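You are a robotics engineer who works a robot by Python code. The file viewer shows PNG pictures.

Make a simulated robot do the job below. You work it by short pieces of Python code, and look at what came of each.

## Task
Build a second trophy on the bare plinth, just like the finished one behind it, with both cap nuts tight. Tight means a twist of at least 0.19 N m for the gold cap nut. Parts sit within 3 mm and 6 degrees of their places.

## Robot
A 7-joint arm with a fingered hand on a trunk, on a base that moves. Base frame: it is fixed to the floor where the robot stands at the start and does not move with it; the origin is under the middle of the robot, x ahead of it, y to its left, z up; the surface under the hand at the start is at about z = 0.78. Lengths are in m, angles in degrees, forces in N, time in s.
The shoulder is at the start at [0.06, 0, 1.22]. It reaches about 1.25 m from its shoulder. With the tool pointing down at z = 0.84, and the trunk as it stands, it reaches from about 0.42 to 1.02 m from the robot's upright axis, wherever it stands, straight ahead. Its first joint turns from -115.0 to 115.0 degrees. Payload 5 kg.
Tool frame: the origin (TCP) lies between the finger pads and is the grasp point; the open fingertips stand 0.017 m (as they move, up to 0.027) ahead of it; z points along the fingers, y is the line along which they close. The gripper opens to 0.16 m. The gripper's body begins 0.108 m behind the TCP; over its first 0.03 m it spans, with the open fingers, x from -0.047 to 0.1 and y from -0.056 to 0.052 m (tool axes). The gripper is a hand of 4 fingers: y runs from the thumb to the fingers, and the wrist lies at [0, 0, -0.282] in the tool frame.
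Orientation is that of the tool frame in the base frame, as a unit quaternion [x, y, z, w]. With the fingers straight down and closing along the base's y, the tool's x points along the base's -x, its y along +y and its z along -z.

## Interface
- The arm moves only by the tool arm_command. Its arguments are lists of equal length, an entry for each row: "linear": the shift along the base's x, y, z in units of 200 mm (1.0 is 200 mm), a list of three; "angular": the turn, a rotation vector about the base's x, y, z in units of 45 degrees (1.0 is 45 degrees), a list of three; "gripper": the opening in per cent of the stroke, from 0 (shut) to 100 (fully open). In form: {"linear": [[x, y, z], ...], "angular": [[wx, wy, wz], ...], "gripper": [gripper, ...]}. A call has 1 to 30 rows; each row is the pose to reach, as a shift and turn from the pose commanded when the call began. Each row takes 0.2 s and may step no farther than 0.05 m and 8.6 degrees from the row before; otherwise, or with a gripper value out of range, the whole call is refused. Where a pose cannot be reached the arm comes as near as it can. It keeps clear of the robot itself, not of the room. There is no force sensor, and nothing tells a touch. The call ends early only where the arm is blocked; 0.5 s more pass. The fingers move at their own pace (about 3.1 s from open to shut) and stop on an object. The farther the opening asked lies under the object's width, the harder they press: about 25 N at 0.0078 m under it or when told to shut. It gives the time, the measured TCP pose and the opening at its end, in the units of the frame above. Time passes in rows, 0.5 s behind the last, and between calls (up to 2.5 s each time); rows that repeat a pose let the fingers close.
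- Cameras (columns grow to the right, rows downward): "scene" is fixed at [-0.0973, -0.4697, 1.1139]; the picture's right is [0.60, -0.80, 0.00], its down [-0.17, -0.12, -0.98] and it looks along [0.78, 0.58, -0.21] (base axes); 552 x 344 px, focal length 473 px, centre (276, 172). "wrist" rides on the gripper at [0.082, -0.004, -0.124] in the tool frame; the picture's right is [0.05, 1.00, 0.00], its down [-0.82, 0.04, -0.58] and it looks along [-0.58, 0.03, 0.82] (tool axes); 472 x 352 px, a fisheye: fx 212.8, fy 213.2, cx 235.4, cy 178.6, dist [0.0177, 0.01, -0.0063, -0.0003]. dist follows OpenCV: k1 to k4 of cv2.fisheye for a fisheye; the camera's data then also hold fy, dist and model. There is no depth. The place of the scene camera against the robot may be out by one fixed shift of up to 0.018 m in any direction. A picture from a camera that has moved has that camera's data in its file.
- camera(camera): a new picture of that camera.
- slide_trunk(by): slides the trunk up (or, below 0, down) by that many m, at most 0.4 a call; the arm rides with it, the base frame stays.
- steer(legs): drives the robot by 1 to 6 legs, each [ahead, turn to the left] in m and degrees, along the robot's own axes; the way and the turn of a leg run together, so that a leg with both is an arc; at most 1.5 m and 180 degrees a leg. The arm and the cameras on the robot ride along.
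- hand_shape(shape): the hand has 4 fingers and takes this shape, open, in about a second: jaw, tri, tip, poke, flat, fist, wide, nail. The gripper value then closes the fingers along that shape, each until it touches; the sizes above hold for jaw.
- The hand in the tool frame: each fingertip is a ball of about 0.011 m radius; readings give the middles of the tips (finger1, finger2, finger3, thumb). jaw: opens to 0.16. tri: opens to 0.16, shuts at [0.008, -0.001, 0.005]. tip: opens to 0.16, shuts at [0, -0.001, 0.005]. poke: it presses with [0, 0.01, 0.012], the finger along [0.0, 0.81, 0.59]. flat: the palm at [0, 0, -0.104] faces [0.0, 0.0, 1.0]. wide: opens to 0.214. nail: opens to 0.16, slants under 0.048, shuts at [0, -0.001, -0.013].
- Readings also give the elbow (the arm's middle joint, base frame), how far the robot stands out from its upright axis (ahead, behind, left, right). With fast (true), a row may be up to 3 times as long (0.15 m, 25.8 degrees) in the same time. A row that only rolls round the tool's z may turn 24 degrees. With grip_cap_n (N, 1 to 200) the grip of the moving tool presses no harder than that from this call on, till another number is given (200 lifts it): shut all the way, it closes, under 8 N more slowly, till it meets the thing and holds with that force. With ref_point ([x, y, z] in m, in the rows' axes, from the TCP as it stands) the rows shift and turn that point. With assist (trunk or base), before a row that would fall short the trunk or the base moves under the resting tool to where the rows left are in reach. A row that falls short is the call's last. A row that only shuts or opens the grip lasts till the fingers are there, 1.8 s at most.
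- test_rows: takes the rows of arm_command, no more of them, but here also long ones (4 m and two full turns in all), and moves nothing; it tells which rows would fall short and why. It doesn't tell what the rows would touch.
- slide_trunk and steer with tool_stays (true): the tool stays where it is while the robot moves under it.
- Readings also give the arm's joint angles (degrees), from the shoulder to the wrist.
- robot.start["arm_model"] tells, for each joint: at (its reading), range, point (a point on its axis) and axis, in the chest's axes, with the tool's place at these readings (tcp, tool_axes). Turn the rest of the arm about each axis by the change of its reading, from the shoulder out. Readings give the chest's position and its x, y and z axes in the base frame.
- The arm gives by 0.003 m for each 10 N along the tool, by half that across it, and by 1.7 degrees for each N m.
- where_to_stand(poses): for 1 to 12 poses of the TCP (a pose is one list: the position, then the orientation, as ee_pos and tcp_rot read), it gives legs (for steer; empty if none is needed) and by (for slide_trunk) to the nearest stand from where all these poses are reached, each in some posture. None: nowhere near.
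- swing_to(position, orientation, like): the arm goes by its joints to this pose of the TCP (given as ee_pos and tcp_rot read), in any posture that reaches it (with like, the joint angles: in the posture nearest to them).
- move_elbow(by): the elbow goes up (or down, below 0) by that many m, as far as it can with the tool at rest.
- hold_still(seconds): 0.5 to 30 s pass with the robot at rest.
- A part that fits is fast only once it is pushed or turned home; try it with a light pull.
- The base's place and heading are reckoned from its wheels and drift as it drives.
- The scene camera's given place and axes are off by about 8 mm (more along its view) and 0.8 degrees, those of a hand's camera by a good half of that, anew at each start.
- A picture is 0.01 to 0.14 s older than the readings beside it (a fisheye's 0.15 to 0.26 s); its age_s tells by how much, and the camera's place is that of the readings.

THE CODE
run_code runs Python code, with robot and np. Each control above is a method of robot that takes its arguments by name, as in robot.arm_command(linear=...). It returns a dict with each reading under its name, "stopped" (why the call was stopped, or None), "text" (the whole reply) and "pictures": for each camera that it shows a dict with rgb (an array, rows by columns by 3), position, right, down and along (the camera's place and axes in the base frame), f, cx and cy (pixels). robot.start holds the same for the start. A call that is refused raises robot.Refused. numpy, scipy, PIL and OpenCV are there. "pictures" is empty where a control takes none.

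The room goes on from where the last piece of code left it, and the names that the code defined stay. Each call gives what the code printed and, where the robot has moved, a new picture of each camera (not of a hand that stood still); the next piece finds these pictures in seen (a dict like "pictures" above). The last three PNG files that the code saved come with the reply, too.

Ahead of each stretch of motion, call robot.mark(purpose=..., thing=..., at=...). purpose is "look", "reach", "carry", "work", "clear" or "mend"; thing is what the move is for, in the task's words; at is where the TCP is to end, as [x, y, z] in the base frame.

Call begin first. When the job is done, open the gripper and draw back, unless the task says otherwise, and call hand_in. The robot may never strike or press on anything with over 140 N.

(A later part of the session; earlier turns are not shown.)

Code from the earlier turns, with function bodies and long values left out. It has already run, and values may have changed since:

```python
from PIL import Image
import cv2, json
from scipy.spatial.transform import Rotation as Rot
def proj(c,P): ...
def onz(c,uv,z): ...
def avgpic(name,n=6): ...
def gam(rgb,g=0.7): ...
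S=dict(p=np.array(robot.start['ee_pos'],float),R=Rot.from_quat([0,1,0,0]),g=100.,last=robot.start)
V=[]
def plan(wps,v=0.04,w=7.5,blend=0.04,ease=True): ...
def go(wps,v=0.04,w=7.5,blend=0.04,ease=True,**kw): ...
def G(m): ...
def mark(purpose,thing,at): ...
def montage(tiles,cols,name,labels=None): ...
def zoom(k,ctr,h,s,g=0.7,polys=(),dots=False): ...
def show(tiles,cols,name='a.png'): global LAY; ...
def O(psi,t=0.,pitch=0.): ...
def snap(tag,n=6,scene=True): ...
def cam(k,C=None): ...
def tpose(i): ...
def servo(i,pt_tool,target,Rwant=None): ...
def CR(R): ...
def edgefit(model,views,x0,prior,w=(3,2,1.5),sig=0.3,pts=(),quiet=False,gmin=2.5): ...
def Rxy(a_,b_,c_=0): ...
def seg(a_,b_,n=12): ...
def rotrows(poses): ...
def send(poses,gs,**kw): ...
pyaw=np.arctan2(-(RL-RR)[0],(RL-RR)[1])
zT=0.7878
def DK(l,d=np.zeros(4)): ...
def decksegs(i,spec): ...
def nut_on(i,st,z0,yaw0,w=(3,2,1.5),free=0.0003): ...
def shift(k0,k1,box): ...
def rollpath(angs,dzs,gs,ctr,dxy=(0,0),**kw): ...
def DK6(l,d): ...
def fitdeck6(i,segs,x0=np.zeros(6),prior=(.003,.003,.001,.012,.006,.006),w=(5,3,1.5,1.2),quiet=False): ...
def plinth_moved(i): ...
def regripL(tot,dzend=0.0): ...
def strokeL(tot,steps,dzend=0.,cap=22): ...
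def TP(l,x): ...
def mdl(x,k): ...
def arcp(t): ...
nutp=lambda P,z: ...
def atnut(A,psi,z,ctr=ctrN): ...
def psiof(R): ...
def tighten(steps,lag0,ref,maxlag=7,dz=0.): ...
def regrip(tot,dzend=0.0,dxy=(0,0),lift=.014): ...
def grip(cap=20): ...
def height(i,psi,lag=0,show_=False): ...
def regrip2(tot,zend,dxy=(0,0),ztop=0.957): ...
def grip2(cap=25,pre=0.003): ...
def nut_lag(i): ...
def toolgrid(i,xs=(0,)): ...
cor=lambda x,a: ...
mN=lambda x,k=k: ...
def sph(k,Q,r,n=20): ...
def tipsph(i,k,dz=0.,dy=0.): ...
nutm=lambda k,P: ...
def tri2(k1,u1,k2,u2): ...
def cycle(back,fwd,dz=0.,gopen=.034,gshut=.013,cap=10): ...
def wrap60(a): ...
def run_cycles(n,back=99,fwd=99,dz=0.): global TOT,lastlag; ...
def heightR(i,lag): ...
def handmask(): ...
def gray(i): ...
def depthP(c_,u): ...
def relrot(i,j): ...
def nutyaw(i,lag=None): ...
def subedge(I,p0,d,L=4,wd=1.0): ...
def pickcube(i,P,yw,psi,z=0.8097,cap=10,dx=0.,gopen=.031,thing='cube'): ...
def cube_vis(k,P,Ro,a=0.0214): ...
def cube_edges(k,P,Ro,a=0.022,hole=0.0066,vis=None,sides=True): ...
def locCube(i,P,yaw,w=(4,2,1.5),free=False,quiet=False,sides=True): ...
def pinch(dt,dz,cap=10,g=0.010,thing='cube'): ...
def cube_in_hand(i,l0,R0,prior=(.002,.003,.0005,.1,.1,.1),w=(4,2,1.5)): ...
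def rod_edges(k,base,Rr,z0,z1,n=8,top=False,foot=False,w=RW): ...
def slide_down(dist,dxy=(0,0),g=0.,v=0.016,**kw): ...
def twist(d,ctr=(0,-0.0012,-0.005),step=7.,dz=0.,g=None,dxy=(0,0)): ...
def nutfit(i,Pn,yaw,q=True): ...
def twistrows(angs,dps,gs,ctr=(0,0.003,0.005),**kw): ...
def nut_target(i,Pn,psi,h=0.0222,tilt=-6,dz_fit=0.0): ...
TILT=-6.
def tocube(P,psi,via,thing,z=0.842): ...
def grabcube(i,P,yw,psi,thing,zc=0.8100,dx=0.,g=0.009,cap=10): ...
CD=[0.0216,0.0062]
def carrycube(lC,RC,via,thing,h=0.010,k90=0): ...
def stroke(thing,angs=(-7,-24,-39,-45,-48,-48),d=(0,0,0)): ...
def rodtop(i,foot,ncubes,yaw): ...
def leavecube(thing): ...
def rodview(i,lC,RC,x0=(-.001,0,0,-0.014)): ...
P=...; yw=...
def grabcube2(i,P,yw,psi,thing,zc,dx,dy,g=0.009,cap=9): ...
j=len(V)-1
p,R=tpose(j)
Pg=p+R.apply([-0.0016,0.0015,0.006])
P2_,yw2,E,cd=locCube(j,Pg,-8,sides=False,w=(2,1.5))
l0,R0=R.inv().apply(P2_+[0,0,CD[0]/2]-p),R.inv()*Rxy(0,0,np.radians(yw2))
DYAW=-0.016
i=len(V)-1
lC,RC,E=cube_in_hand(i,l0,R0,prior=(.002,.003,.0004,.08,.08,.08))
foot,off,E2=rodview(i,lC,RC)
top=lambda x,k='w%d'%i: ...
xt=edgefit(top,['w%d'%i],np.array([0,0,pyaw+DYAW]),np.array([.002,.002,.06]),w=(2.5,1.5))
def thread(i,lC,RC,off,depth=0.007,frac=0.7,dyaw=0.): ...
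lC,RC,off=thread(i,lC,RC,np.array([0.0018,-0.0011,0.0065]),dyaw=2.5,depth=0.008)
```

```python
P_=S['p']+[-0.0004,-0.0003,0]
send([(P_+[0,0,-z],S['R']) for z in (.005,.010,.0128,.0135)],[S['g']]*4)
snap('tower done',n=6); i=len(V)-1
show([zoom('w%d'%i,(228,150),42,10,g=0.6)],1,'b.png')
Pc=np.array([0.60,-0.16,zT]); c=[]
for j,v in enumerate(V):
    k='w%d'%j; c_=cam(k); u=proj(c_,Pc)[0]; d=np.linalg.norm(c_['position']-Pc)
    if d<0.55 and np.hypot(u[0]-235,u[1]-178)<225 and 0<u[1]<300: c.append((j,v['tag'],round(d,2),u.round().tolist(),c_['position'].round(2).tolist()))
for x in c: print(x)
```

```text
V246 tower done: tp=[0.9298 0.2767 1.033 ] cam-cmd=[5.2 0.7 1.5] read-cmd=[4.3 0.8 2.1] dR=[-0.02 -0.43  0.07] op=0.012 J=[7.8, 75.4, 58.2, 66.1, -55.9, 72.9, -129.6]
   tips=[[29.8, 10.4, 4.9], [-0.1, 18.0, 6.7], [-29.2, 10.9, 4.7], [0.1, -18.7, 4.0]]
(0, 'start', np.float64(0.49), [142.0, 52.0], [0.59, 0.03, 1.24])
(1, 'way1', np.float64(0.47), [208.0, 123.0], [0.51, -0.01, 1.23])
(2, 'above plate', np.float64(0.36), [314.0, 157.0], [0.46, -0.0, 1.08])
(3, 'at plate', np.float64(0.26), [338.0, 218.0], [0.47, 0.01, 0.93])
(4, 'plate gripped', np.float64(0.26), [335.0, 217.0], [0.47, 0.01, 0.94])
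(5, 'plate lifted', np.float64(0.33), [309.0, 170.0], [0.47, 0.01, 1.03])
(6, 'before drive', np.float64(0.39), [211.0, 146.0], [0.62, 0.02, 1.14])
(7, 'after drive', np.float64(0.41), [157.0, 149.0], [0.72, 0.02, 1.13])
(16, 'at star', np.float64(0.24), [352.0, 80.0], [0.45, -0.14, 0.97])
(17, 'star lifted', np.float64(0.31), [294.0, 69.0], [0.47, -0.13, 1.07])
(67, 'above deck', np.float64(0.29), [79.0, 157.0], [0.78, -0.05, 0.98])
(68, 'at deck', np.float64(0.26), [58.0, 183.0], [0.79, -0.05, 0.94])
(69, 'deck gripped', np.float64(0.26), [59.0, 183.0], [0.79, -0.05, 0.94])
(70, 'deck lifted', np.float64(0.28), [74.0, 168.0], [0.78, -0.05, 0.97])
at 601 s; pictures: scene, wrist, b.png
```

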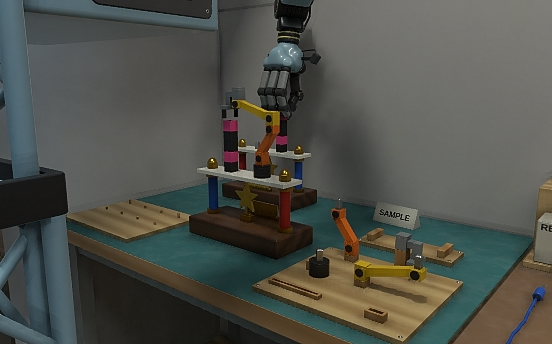

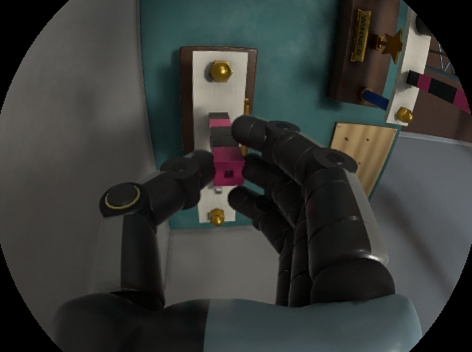

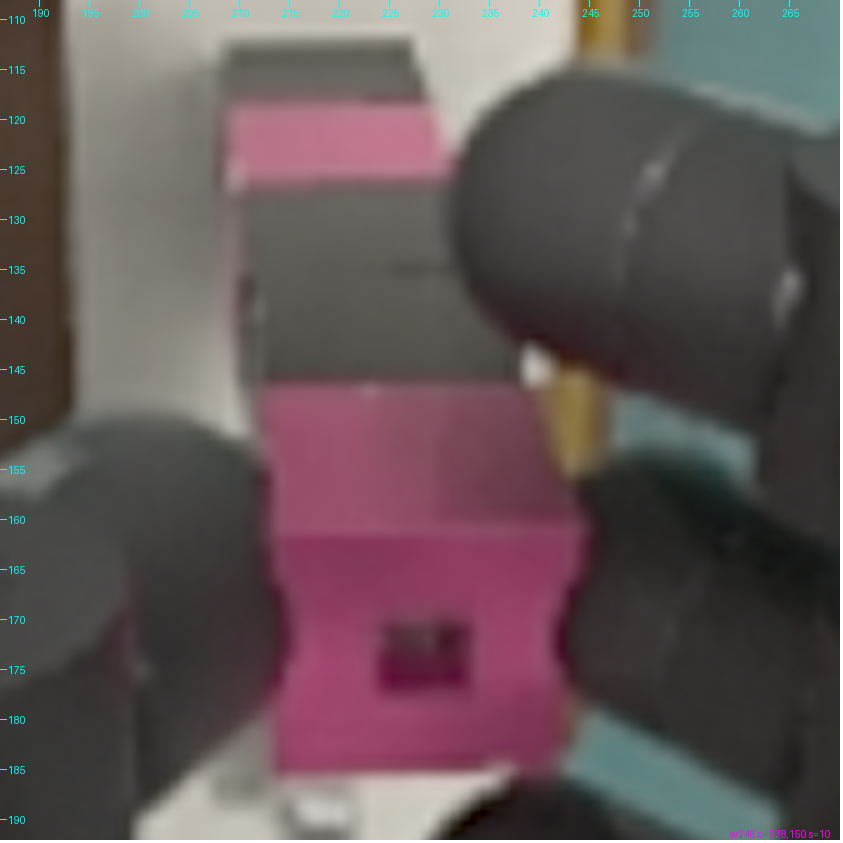

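```python
def big(k,ctr,h,s,g=0.6): return zoom(k,ctr,h,s,g=g)
Pc=np.array([0.60,-0.16,0.82])
show([big('w%d'%j,Pc,105,4.5) for j in (2,6,17,67)],2)
sc=avgpic('scene',16); V[-1]['s']=sc; V[-1]['s']['rgb']=sc['rgb'].astype(np.float32)
a=np.array(sc['rgb']); 
montage([cv2.resize(gam(a[190:310,290:450],0.7),None,fx=7,fy=7,interpolation=cv2.INTER_CUBIC),cv2.resize(gam(a[78:198,200:320],0.7),None,fx=7,fy=7,interpolation=cv2.INTER_CUBIC)],2,'b.png') if False else Image.fromarray(np.hstack([cv2.resize(gam(a[190:310,290:450],0.7),None,fx=7,fy=7,interpolation=cv2.INTER_CUBIC),cv2.resize(gam(a[78:198,200:320],0.7),None,fx=7,fy=7,interpolation=cv2.INTER_CUBIC)])).save('b.png')
```

```text
Traceback (most recent call last):
  File "code275", line 6, in <module>
    montage([cv2.resize(gam(a[190:310,290:450],0.7),None,fx=7,fy=7,interpolation=cv2.INTER_CUBIC),cv2.resize(gam(a[78:198,200:320],0.7),None,fx=7,fy=7,interpolation=cv2.INTER_CUBIC)],2,'b.png') if False else Image.fromarray(np.hstack([cv2.resize(gam(a[190:310,290:450],0.7),None,fx=7,fy=7,interpolation=cv2.INTER_CUBIC),cv2.resize(gam(a[78:198,200:320],0.7),None,fx=7,fy=7,interpolation=cv2.INTER_CUBIC)])).save('b.png')
                                                                                                                                                                                                                ~~~~~~~~~~~~~~~^^^^^^^^^^^^^^^^^^^^^^^^^^^^^^^^^^^^^^^^^^^^^^^^^^^^^^^^^^^^^^^^^^^^^^^^^^^^^^^^^^^^^^^^^^^^^^^^^^^^^^^^^^^^^^^^^^^^^^^^^^^^^^^^^^^^^^^^^^^^^^^^^^^^^^^^^^^^^^^^^^^^^^^^^^^^^^^^^^^^^^^
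TypeError: Cannot handle this data type: (1, 1, 3), <f4
at 601 s; pictures: a.png
```

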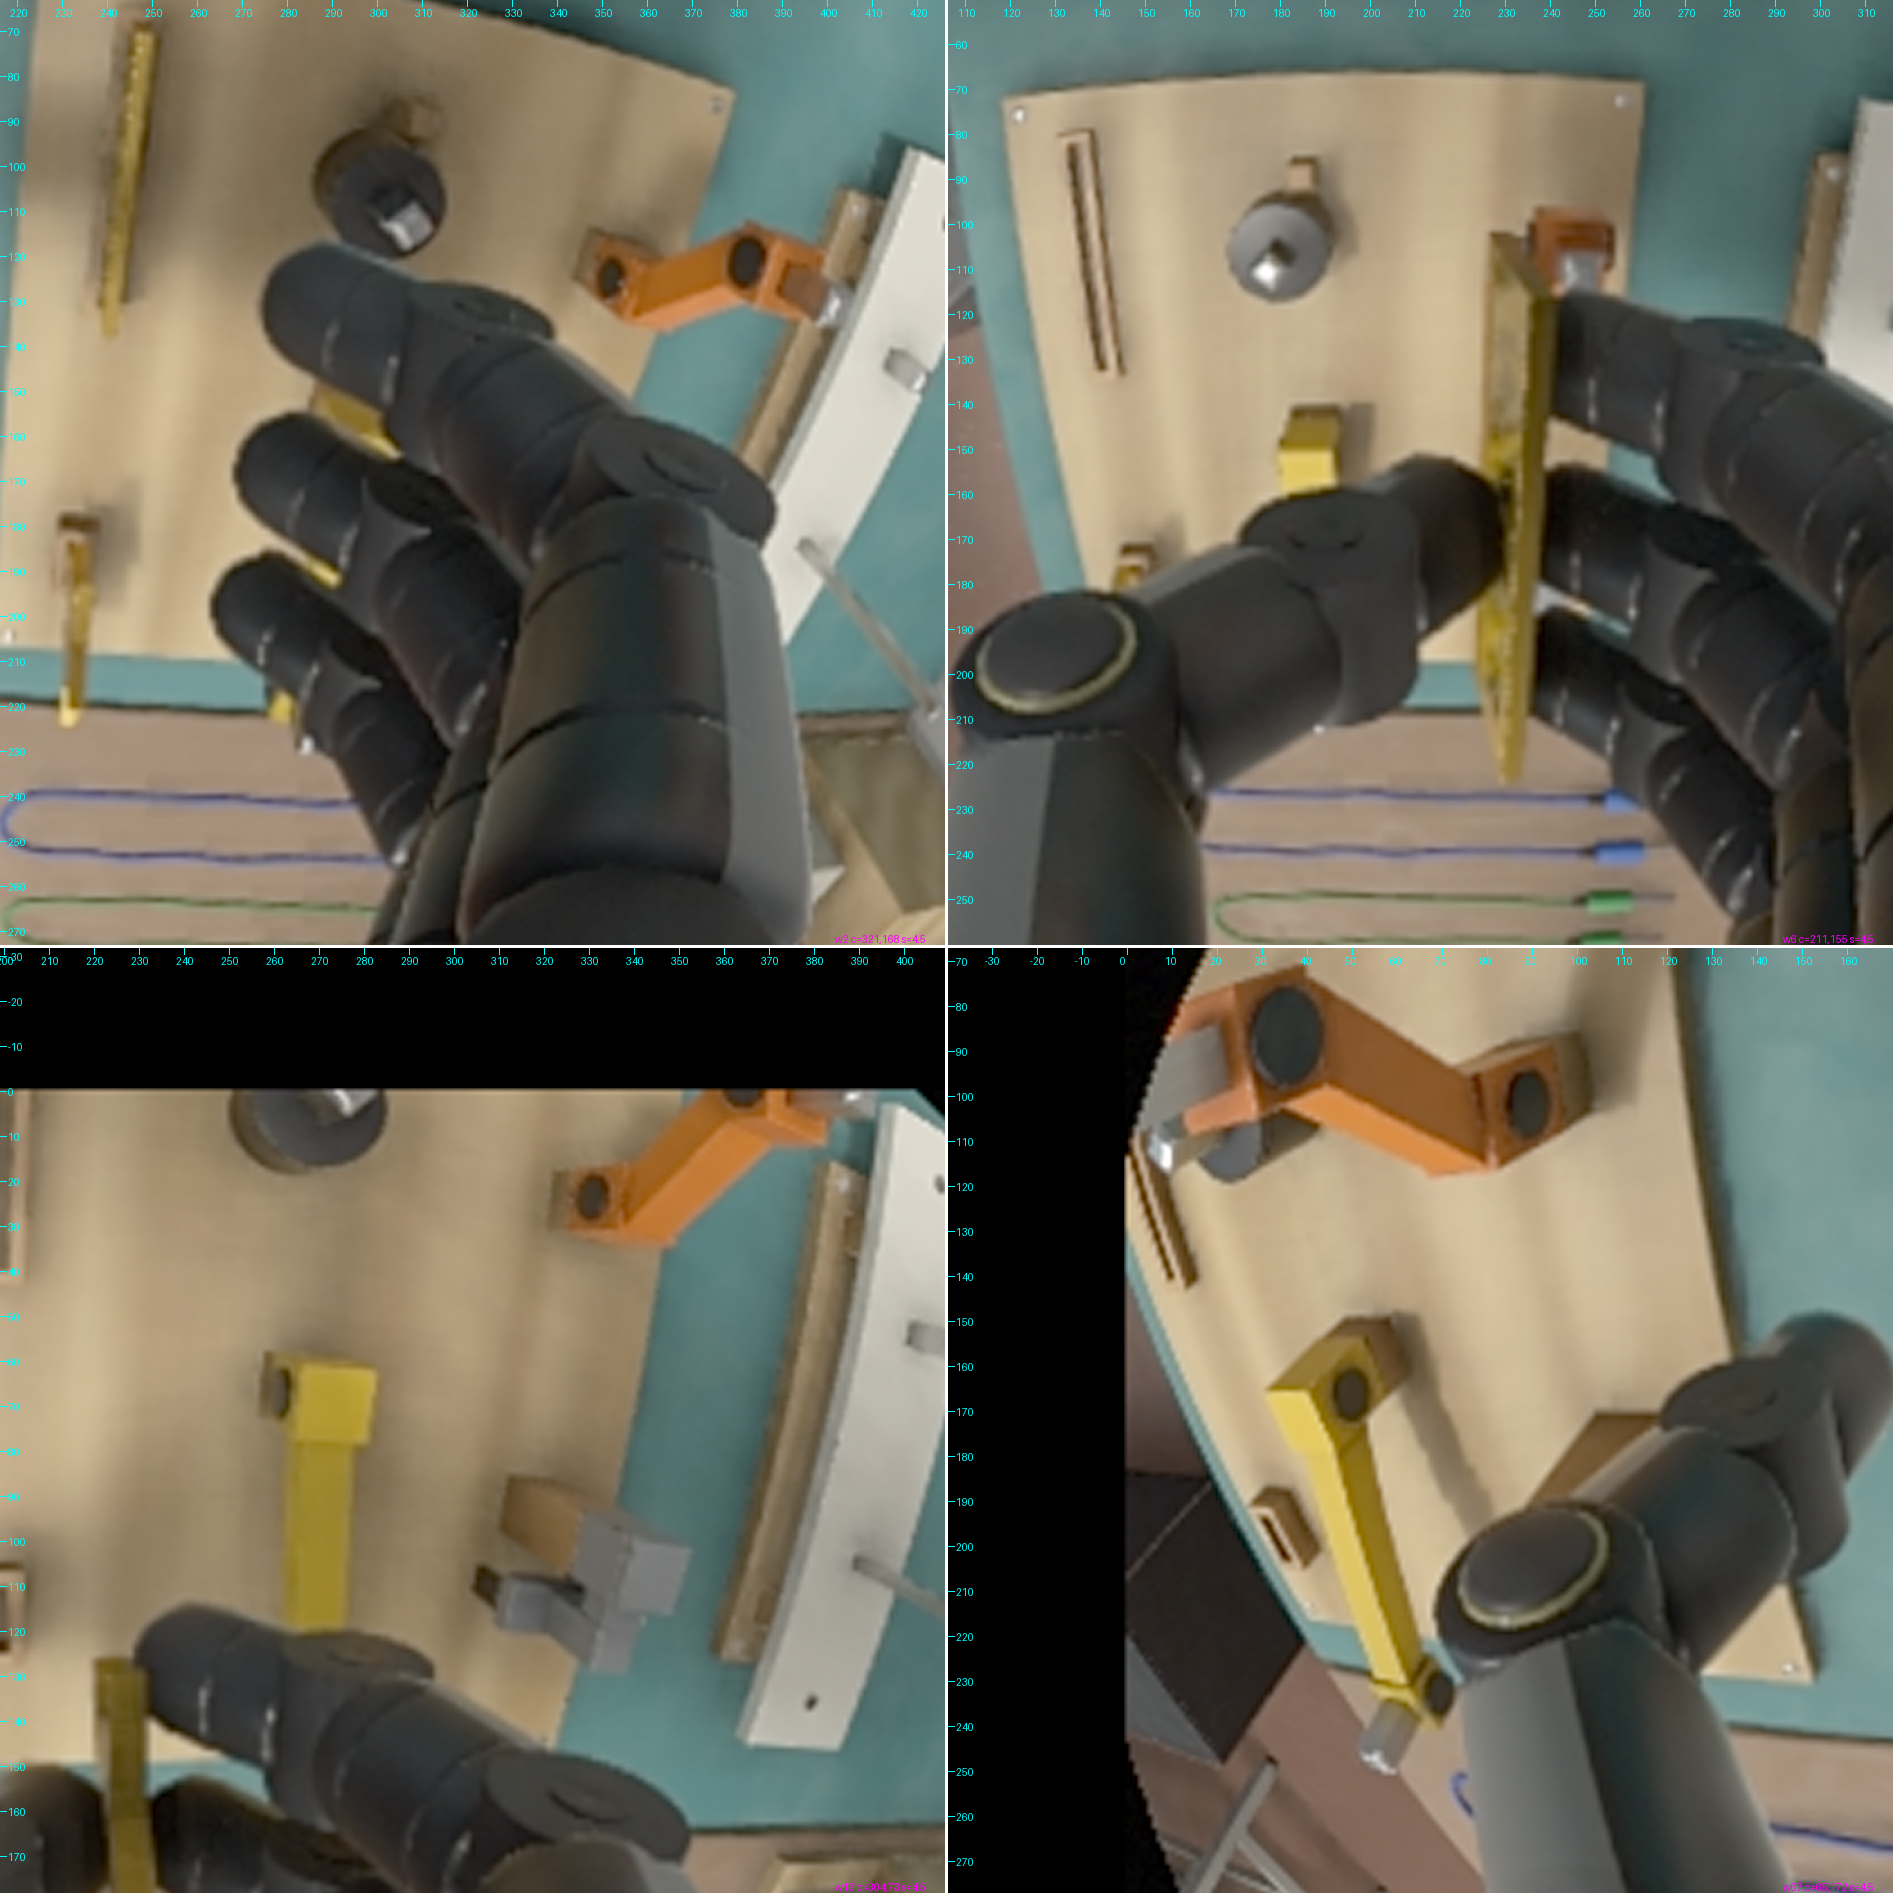

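```python
a=np.array(V[-1]['s']['rgb'])
up=lambda x,f:np.clip(cv2.resize(gam(x,0.7).astype(np.float32),None,fx=f,fy=f,interpolation=cv2.INTER_CUBIC),0,255).astype(np.uint8)
Image.fromarray(np.hstack([up(a[190:310,290:450],7),up(a[78:198,200:320],7)])).save('b.png')
Ps=np.array([0.635,0.16,1.0]); c=[]
for j,v in enumerate(V):
    k='w%d'%j; c_=cam(k); u=proj(c_,Ps)[0]; d=np.linalg.norm(c_['position']-Ps)
    if d<0.36 and np.hypot(u[0]-235,u[1]-178)<205 and 0<u[1]<300: c.append((j,v['tag'],round(d,2),u.round().tolist(),c_['position'].round(2).tolist()))
for x in c: print(x)
```

```text
(0, 'start', np.float64(0.28), [338.0, 97.0], [0.59, 0.03, 1.24])
(34, 'above W4', np.float64(0.34), [238.0, 185.0], [0.53, 0.48, 0.93])
(35, 'at W4', np.float64(0.35), [258.0, 251.0], [0.53, 0.48, 0.92])
(36, 'W4 lifted', np.float64(0.34), [197.0, 40.0], [0.53, 0.49, 0.97])
(49, 'at blue', np.float64(0.34), [238.0, 74.0], [0.64, 0.5, 0.97])
(68, 'at deck', np.float64(0.27), [164.0, 114.0], [0.79, -0.05, 0.94])
(69, 'deck gripped', np.float64(0.27), [162.0, 113.0], [0.79, -0.05, 0.94])
(70, 'deck lifted', np.float64(0.26), [93.0, 32.0], [0.78, -0.05, 0.97])
(75, 'above nut B', np.float64(0.27), [153.0, 87.0], [0.51, 0.39, 0.95])
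(76, 'at nut B', np.float64(0.27), [203.0, 142.0], [0.51, 0.39, 0.94])
(77, 'nut B lifted', np.float64(0.26), [119.0, 27.0], [0.51, 0.39, 0.97])
(192, 'over K3', np.float64(0.3), [163.0, 18.0], [0.56, 0.45, 0.98])
(193, 'at cube', np.float64(0.29), [253.0, 215.0], [0.57, 0.44, 0.94])
(194, 'at cube again', np.float64(0.29), [253.0, 215.0], [0.57, 0.44, 0.94])
(195, 'cube pinched', np.float64(0.3), [256.0, 221.0], [0.57, 0.44, 0.94])
(196, 'cube lifted', np.float64(0.29), [175.0, 43.0], [0.57, 0.44, 0.98])
(219, 'over cube', np.float64(0.2), [135.0, 87.0], [0.56, 0.34, 0.97])
(220, 'cube pinched', np.float64(0.2), [323.0, 249.0], [0.56, 0.34, 0.94])
(237, 'over cube', np.float64(0.17), [244.0, 240.0], [0.63, 0.33, 0.96])
(242, 'over cube', np.float64(0.33), [219.0, 100.0], [0.61, 0.48, 0.96])
(243, 'cube pinched', np.float64(0.33), [245.0, 220.0], [0.61, 0.49, 0.94])
at 601 s; pictures: b.png
```

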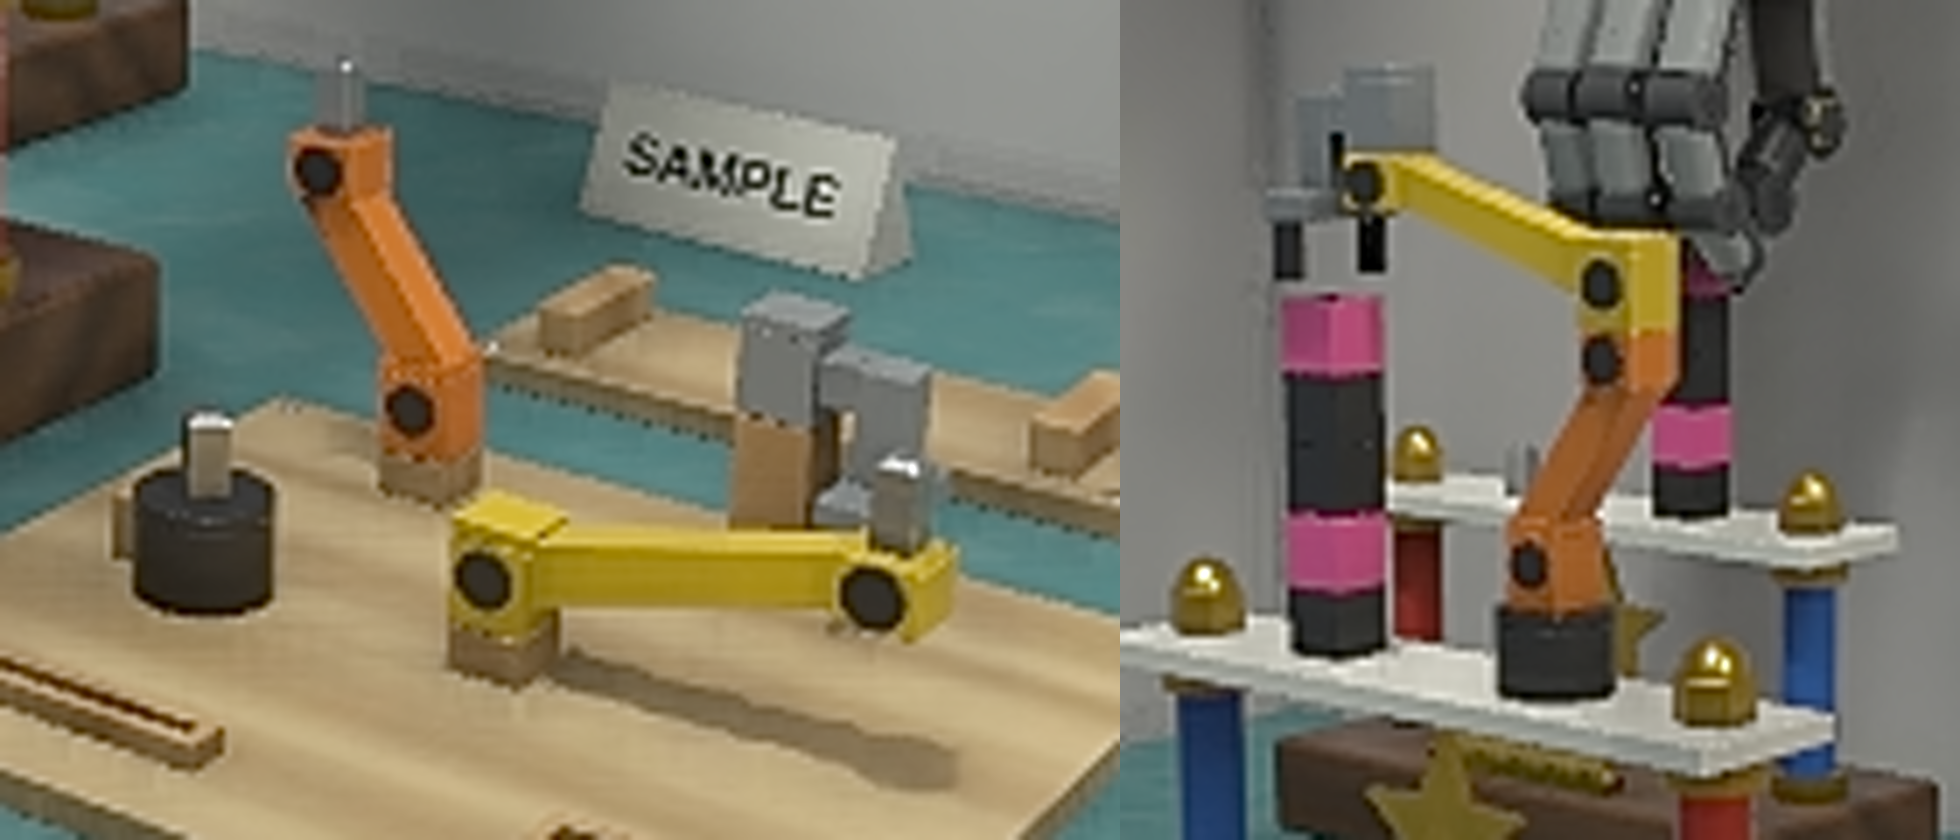

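```python
Bc=np.array([0.558,-0.083,0.81])
show([zoom('w%d'%j,Bc,27,11,g=0.6) for j in (1,2,3,5,6,7)],3)
```

```text
at 601 s; pictures: a.png
```

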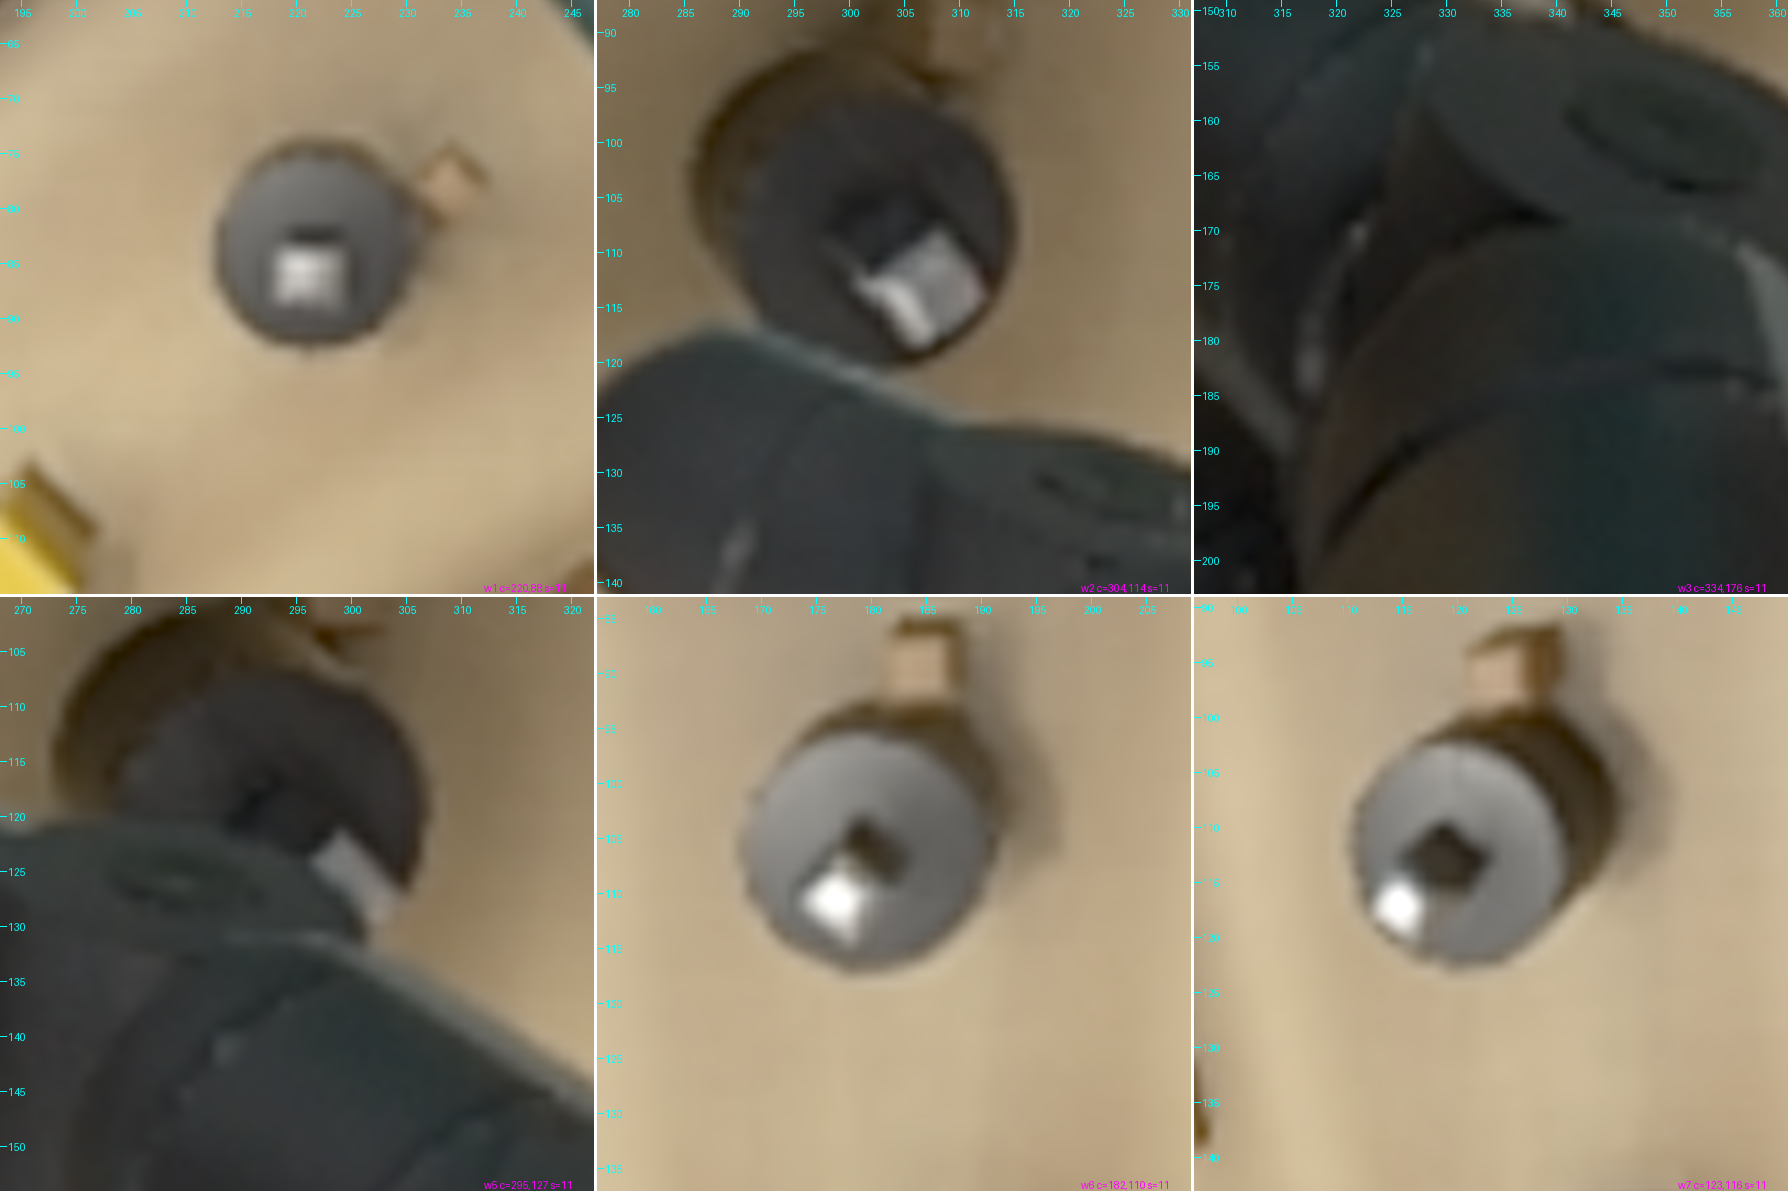

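```python
def cyl_edges(k,P,Ro,r,h,top=(0,360),bot=True,n=20,sides=True):
    """P: centre of the bottom; angles are counted from the direction to the camera"""
    l=Ro.inv().apply(cam(k)['position']-P); a0=np.arctan2(l[1],l[0]); D=np.hypot(*l[:2]); L=[]
    ring=lambda a,z:np.stack([r*np.cos(a0+a),r*np.sin(a0+a),z+0*a],1)
    tops=[top] if np.ndim(top)==1 else top
    for t in tops: L.append(ring(np.radians(np.linspace(*t,max(4,int(n*abs(t[1]-t[0])/360)))),h))
    if bot:
        b=bot if np.ndim(bot) else (-55,55); L.append(ring(np.radians(np.linspace(*b,9)),0))
    if sides and D>r*1.5:
        at=np.arccos(r/D)
        for s_ in(1,-1): q=ring(np.array([s_*at]),0)[0]; L.append(seg(q+[0,0,.15*h],q+[0,0,.85*h],4))
    return [P+Ro.apply(e) for e in L]
I3=Rot.identity(); BR={}
for j,top in ((1,(0,345)),(2,(20,260)),(6,(0,345)),(7,(0,345))):
    k='w%d'%j; P0=onz(cam(k),np.array({1:(221.5,83.5),2:(302.3,108.3),6:(179.5,106.3),7:(120,112.3)}[j]),zT+0.025)
    m=lambda x,k=k:cyl_edges(k,np.r_[x[:2],zT],I3,x[2],x[3],top=top,bot=j!=1,sides=j!=1)
    x=edgefit(m,[k],np.r_[np.ravel(P0)[:2],0.017,0.025],np.array([.003,.003,.002,.003]),w=(2,1.5,1.2)); BR[j]=(x,m(x))
def box_edges(k,P,Ro,sx,sy,z0,z1,vis,which='tbv',m=.18,n=5):
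    """box with its axis through P; vis: visible side faces (+y,-x,-y,+x)"""
    cs=[np.array([sx/2*a,sy/2*b,0]) for a,b in[(1,1),(-1,1),(-1,-1),(1,-1)]]; L=[]; Z=np.array([0,0,1.])
    for j in range(4):
        A,B=cs[j],cs[(j+1)%4]; e=seg(A*(1-m)+B*m,A*m+B*(1-m),n)
        if 't' in which or ('f' in which and not vis[j]) or ('n' in which and vis[j]): L.append(e+Z*z1)
        if 'b' in which and vis[j]: L.append(e+Z*z0)
        if 'v' in which and vis[j]!=vis[j-1]: L.append(seg(A+Z*(z0+(z1-z0)*m),A+Z*(z1-(z1-z0)*m),n))
    return [P+Ro.apply(e) for e in L]
def box_vis(k,P,Ro,sx,sy,mg=0.0):
    l=Ro.inv().apply(cam(k)['position']-P); return [l[1]>sy/2+mg,-l[0]>sx/2+mg,-l[1]>sy/2+mg,l[0]>sx/2+mg]
tiles=[zoom('w%d'%j,np.r_[BR[j][0][:2],0.81],22,10,g=0.6,polys=BR[j][1],dots=True) for j in BR]
for j in (210,216,218,215):
    k='w%d'%j; tiles.append(zoom(k,DK([0,0.0455,0.01]),22,10,g=0.9))
show(tiles,4)
```

```text
edgefit rms 0.95 x [ 0.5536 -0.0738  0.0189  0.0251] sd [0.0004 0.0005 0.0002 0.0029]
edgefit rms 0.80 x [ 0.5543 -0.0757  0.0177  0.0242] sd [0.0003 0.0002 0.0002 0.001 ]
edgefit rms 0.77 x [ 0.5545 -0.0754  0.0179  0.0247] sd [0.0002 0.0003 0.0001 0.0011]
edgefit rms 0.71 x [ 0.5544 -0.0756  0.0178  0.0243] sd [0.0003 0.0002 0.0001 0.0007]
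at 601 s; pictures: a.png
```

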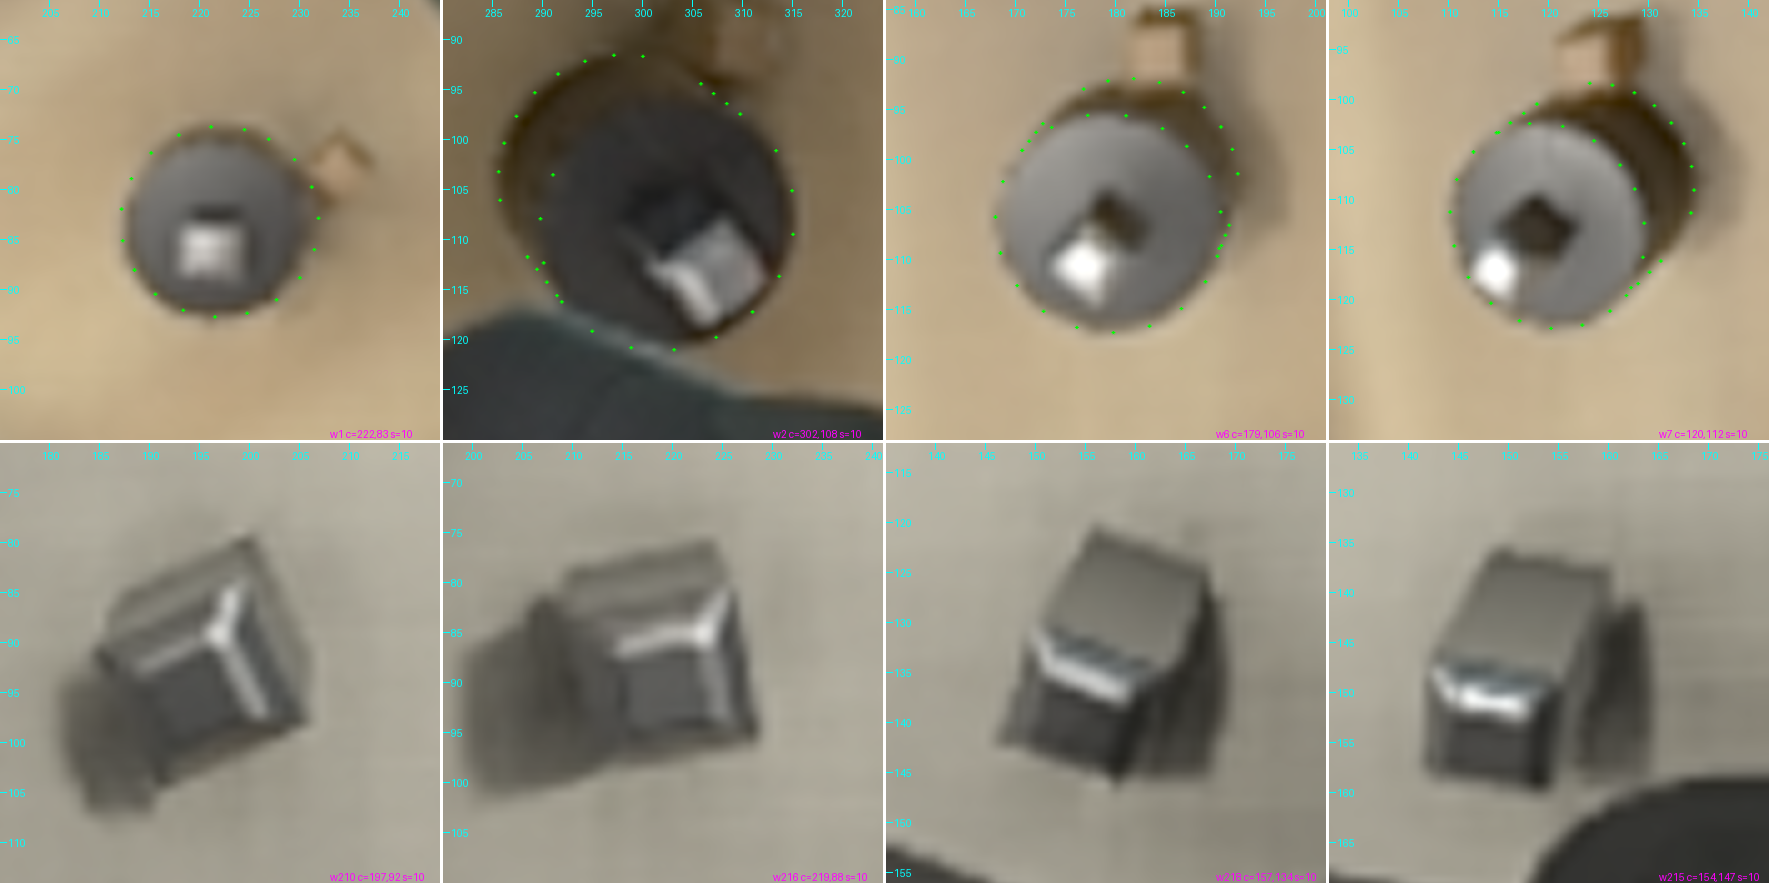

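```python
B0=np.array([0.5544,-0.0755,zT]); BD=[0.0177,0.0243]
p0=S['p'].copy(); offN=np.array([0.003,0.0005,0.0]); Rw=O(70,-6); pe=np.r_[B0[:2],0.862]-offN-Rw.apply([0,0.0015,0.005])*[1,1,0]; Rc=CR(Rw)
wps=[(np.r_[p0[:2],1.062],S['R'],G(.038)),(np.array([0.90,0.20,1.075]),CR(O(84,-6)),G(.045)),(np.array([0.80,0.0,1.04]),CR(O(78,-6)),G(.048)),(np.array([0.64,-0.085,0.98]),CR(O(72,-6)),None),(pe+[0.006,0,.05],Rc,None),(pe+[0,0,.006],Rc,None),(pe,Rc,None)]
ps,gs=plan(wps+[(pe-[0,0,.052],Rc,None)],0.045,8,0.04,True)
print(robot.test_rows(linear=[list(map(float,(p-S['p'])/0.2)) for p,R in ps],angular=rotrows(ps),gripper=[50]*len(ps))['text'][:700])
```

```text
every row is in reach
fingertips at the last pose, as now bent (base frame): [[0.535, -0.099, 0.806], [0.539, -0.068, 0.804], [0.556, -0.043, 0.805], [0.573, -0.081, 0.803]]
at 601 s; pictures: scene, wrist
```

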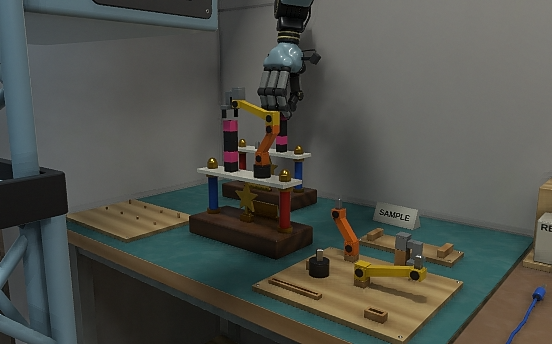

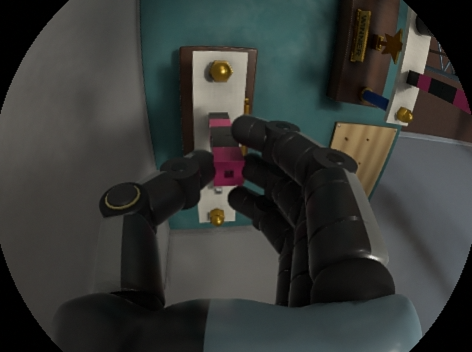

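```python
leavecube('second pink cube')
S['off']=offN; Rw=O(70,-3); pe=np.r_[B0[:2],0.862]-offN-Rw.apply([0,0.001,0.005])*[1,1,0]; Rc=CR(Rw)
wps=[(np.r_[p0[:2],1.062],S['R'],G(.038)),(np.array([0.90,0.20,1.075]),CR(O(84,-5)),G(.045)),(np.array([0.80,0.0,1.04]),CR(O(78,-4)),G(.048)),(np.array([0.64,-0.085,0.98]),CR(O(72,-3)),None),(pe+[0.006,0,.05],Rc,None),(pe+[0,0,.006],Rc,None),(pe,Rc,None)]
mark('reach','black base of the model arm',pe+offN); go(wps,v=0.045,w=8); snap('over base',n=8); i=len(V)-1; k='w%d'%i
m=lambda x,k=k:cyl_edges(k,np.r_[x[:2],zT],I3,x[2],x[3],top=[(-140,140)])
xb=edgefit(m,[k],np.r_[B0[:2],BD],np.array([.003,.003,.001,.001]),w=(4,2,1.5))
show([zoom(k,np.r_[xb[:2],0.81],35,12,g=0.55,polys=m(xb),dots=True),zoom(k,np.r_[xb[:2],0.81],105,4,g=0.6)],2)
```

```text
V247 over base: tp=[ 0.5575 -0.0756  0.8619] cam-cmd=[ 4.9  0.8 -0.1] read-cmd=[2.8 1.1 0.5] dR=[ 0.03 -0.34 -0.02] op=0.0465 J=[48.0, 66.8, 37.5, 132.0, -104.6, 35.7, -81.2]
   tips=[[30.0, 34.5, 5.4], [-0.7, 34.3, 5.9], [-29.3, 34.4, 5.1], [0.3, -35.9, 4.2]]
edgefit rms 0.66 x [ 0.5549 -0.0791  0.0174  0.0254] sd [0.0001 0.0002 0.0001 0.0004]
at 607 s; pictures: scene, wrist, a.png
```

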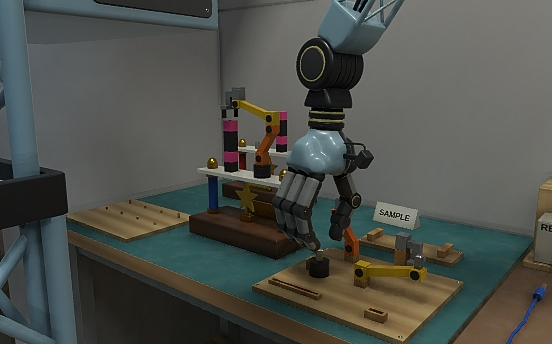

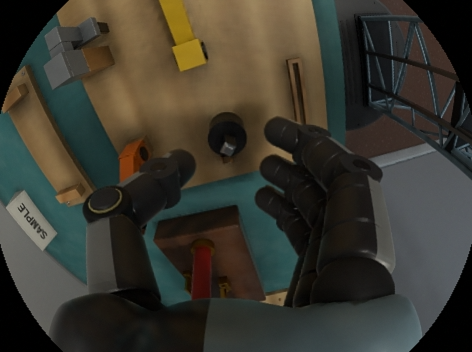

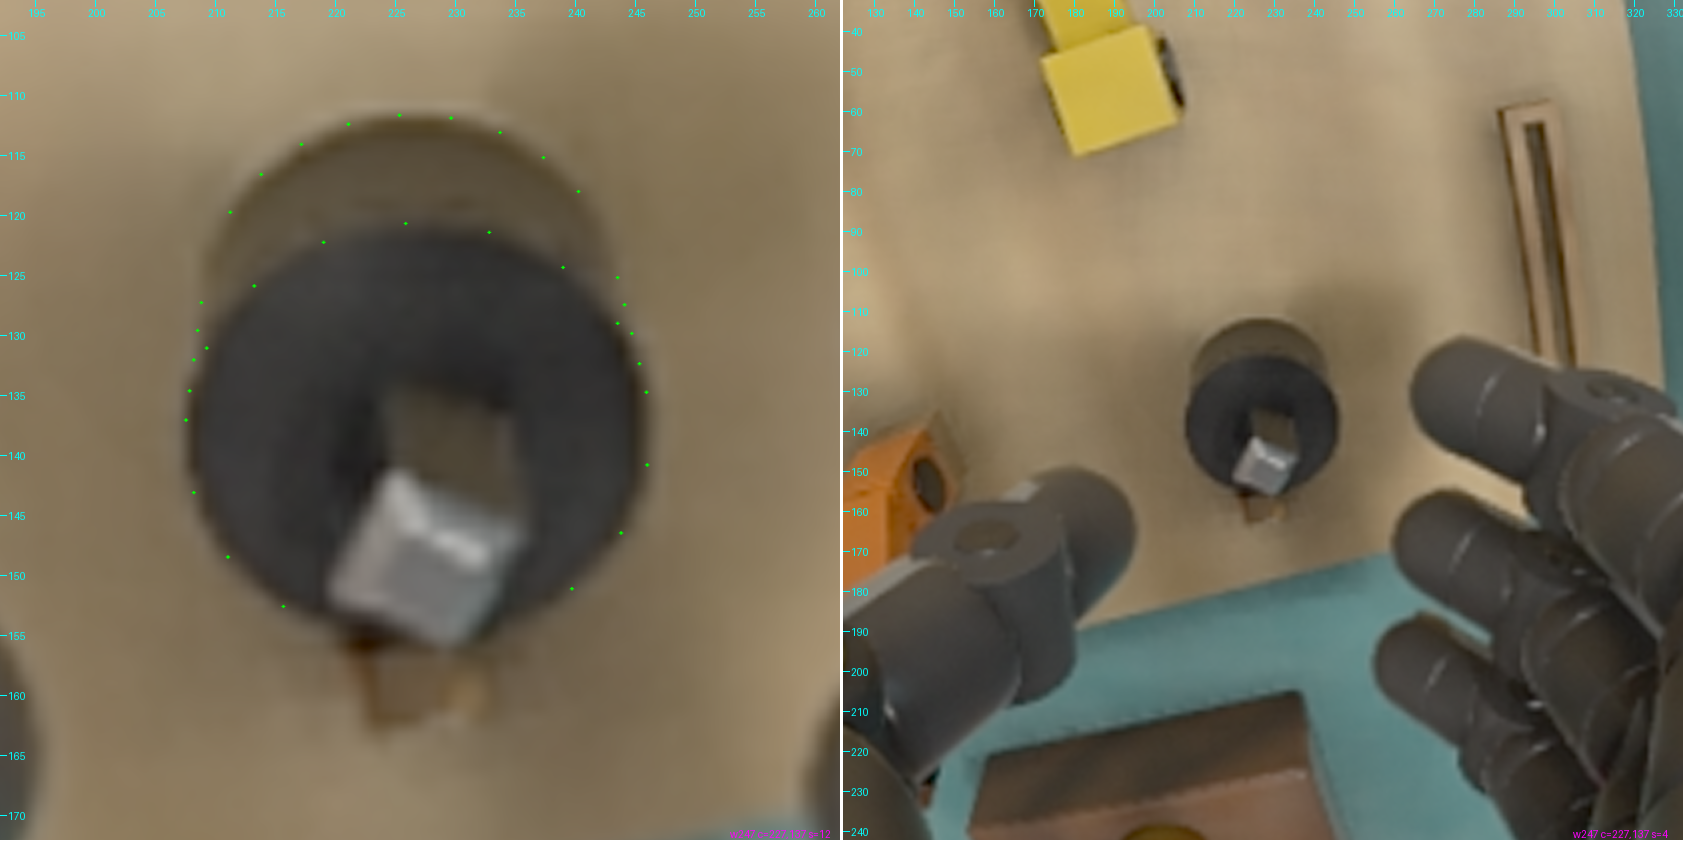

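```python
def peg_edges(k,P,Ro,w,hs,vis,base=True,verts=True):
    return box_edges(k,P,Ro,w,w,0,hs,vis,'t'+('b' if base else '')+('v' if verts else ''),m=.2,n=4)
Pt=np.r_[xb[:2],zT+xb[3]]; vis=box_vis(k,Pt,Rxy(0,0,np.radians(-45)),.01,.01,0.01); print(vis)
m=lambda x,k=k:peg_edges(k,Pt+[x[0],x[1],0],Rxy(0,0,x[2]),x[3],x[4],vis)
xp=edgefit(m,[k],np.array([0,0,np.radians(-45),.0098,.016]),np.array([.0005,.0005,.2,.001,.003]),w=(2.5,1.5,1.2)); print(np.degrees(xp[2]))
show([zoom(k,Pt+[0,0,.01],20,20,g=0.55,polys=m(xp),dots=True),zoom(k,(90,55),50,8,g=0.7)],2)
```

```text
[np.False_, np.False_, np.True_, np.True_]
edgefit rms 1.03 x [ 0.0002  0.001  -0.7618  0.0102  0.0178] sd [0.0001 0.0002 0.0293 0.0001 0.0005]
-43.64540324995814
at 607 s; pictures: a.png
```

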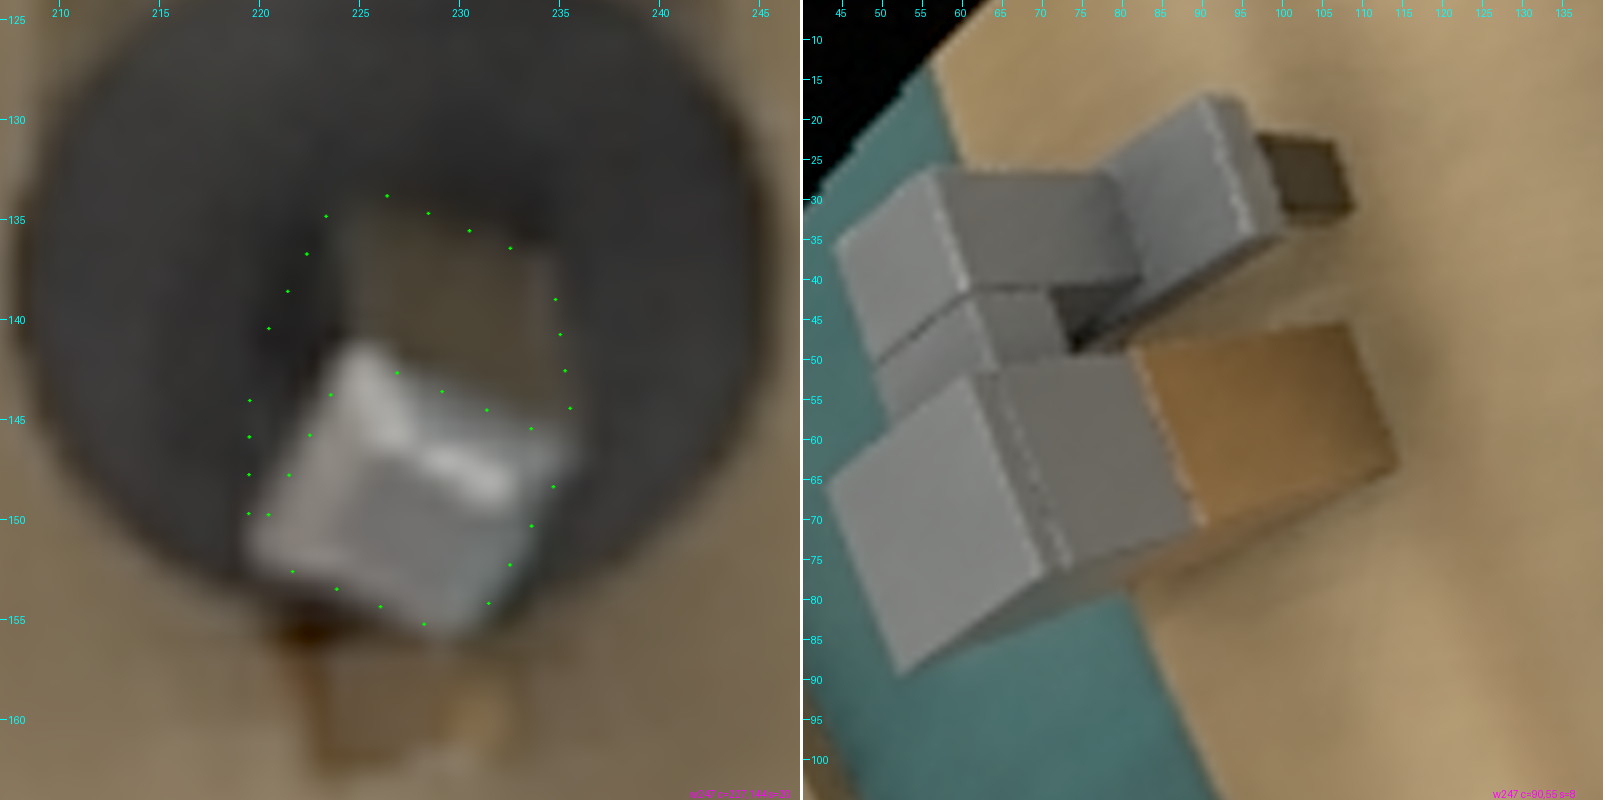

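```python
Bp=np.r_[xb[:2]+[0.0001,0.0004],zT]; Rw=O(70,-3); pc,Rc=servo(i,[0,0.0012,0.005],np.r_[Bp[:2],0.8075],Rw); print(pc)
pc[2]=(pc[2]+0.8122)/2
mark('reach','black base of the model arm',pc+S['off'])
ps,gs=plan([(np.r_[pc[:2],pc[2]+0.025],Rc,G(.047)),(pc,Rc,G(.045))],0.015,5,0.008,True)
send(ps+[(pc,Rc)]*4,list(gs)+[G(.022)]*4,grip_cap_n=16)
snap('base gripped',n=8,scene=False); i=len(V)-1; k='w%d'%i
m=lambda x,k=k:cyl_edges(k,np.r_[x[:2],zT],I3,x[2],x[3],top=[(-50,50),(130,155),(205,230)],bot=(-45,45),sides=False,n=40)
xb2=edgefit(m,[k],np.r_[Bp[:2],0.0175,0.0252],np.array([.003,.003,.0003,.001]),w=(4,2,1.5))
p,R=tpose(i); print('in tool',R.inv().apply(np.r_[xb2[:2],zT+.02]-p)*1000)
show([zoom(k,(228,170),50,10,g=0.5,polys=m(xb2),dots=True)],1)
```

```text
[ 0.5515 -0.08    0.8125]
V248 base gripped: tp=[ 0.5546 -0.0786  0.8115] cam-cmd=[ 3.   1.4 -0.8] read-cmd=[3.9 3.1 0.4] dR=[-0.28 -0.11  0.22] op=0.0265 J=[46.9, 72.7, 34.7, 128.5, -109.8, 36.5, -79.2]
   tips=[[29.6, 16.0, 4.1], [0.3, 31.6, 7.2], [-29.7, 17.2, 3.7], [0.0, -22.2, 2.9]]
edgefit rms 1.11 x [ 0.5501 -0.0765  0.0175  0.0259] sd [0.0002 0.0002 0.0001 0.0003]
in tool [-0.5768  4.7498  4.0037]
at 610 s; pictures: scene, wrist, a.png
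```

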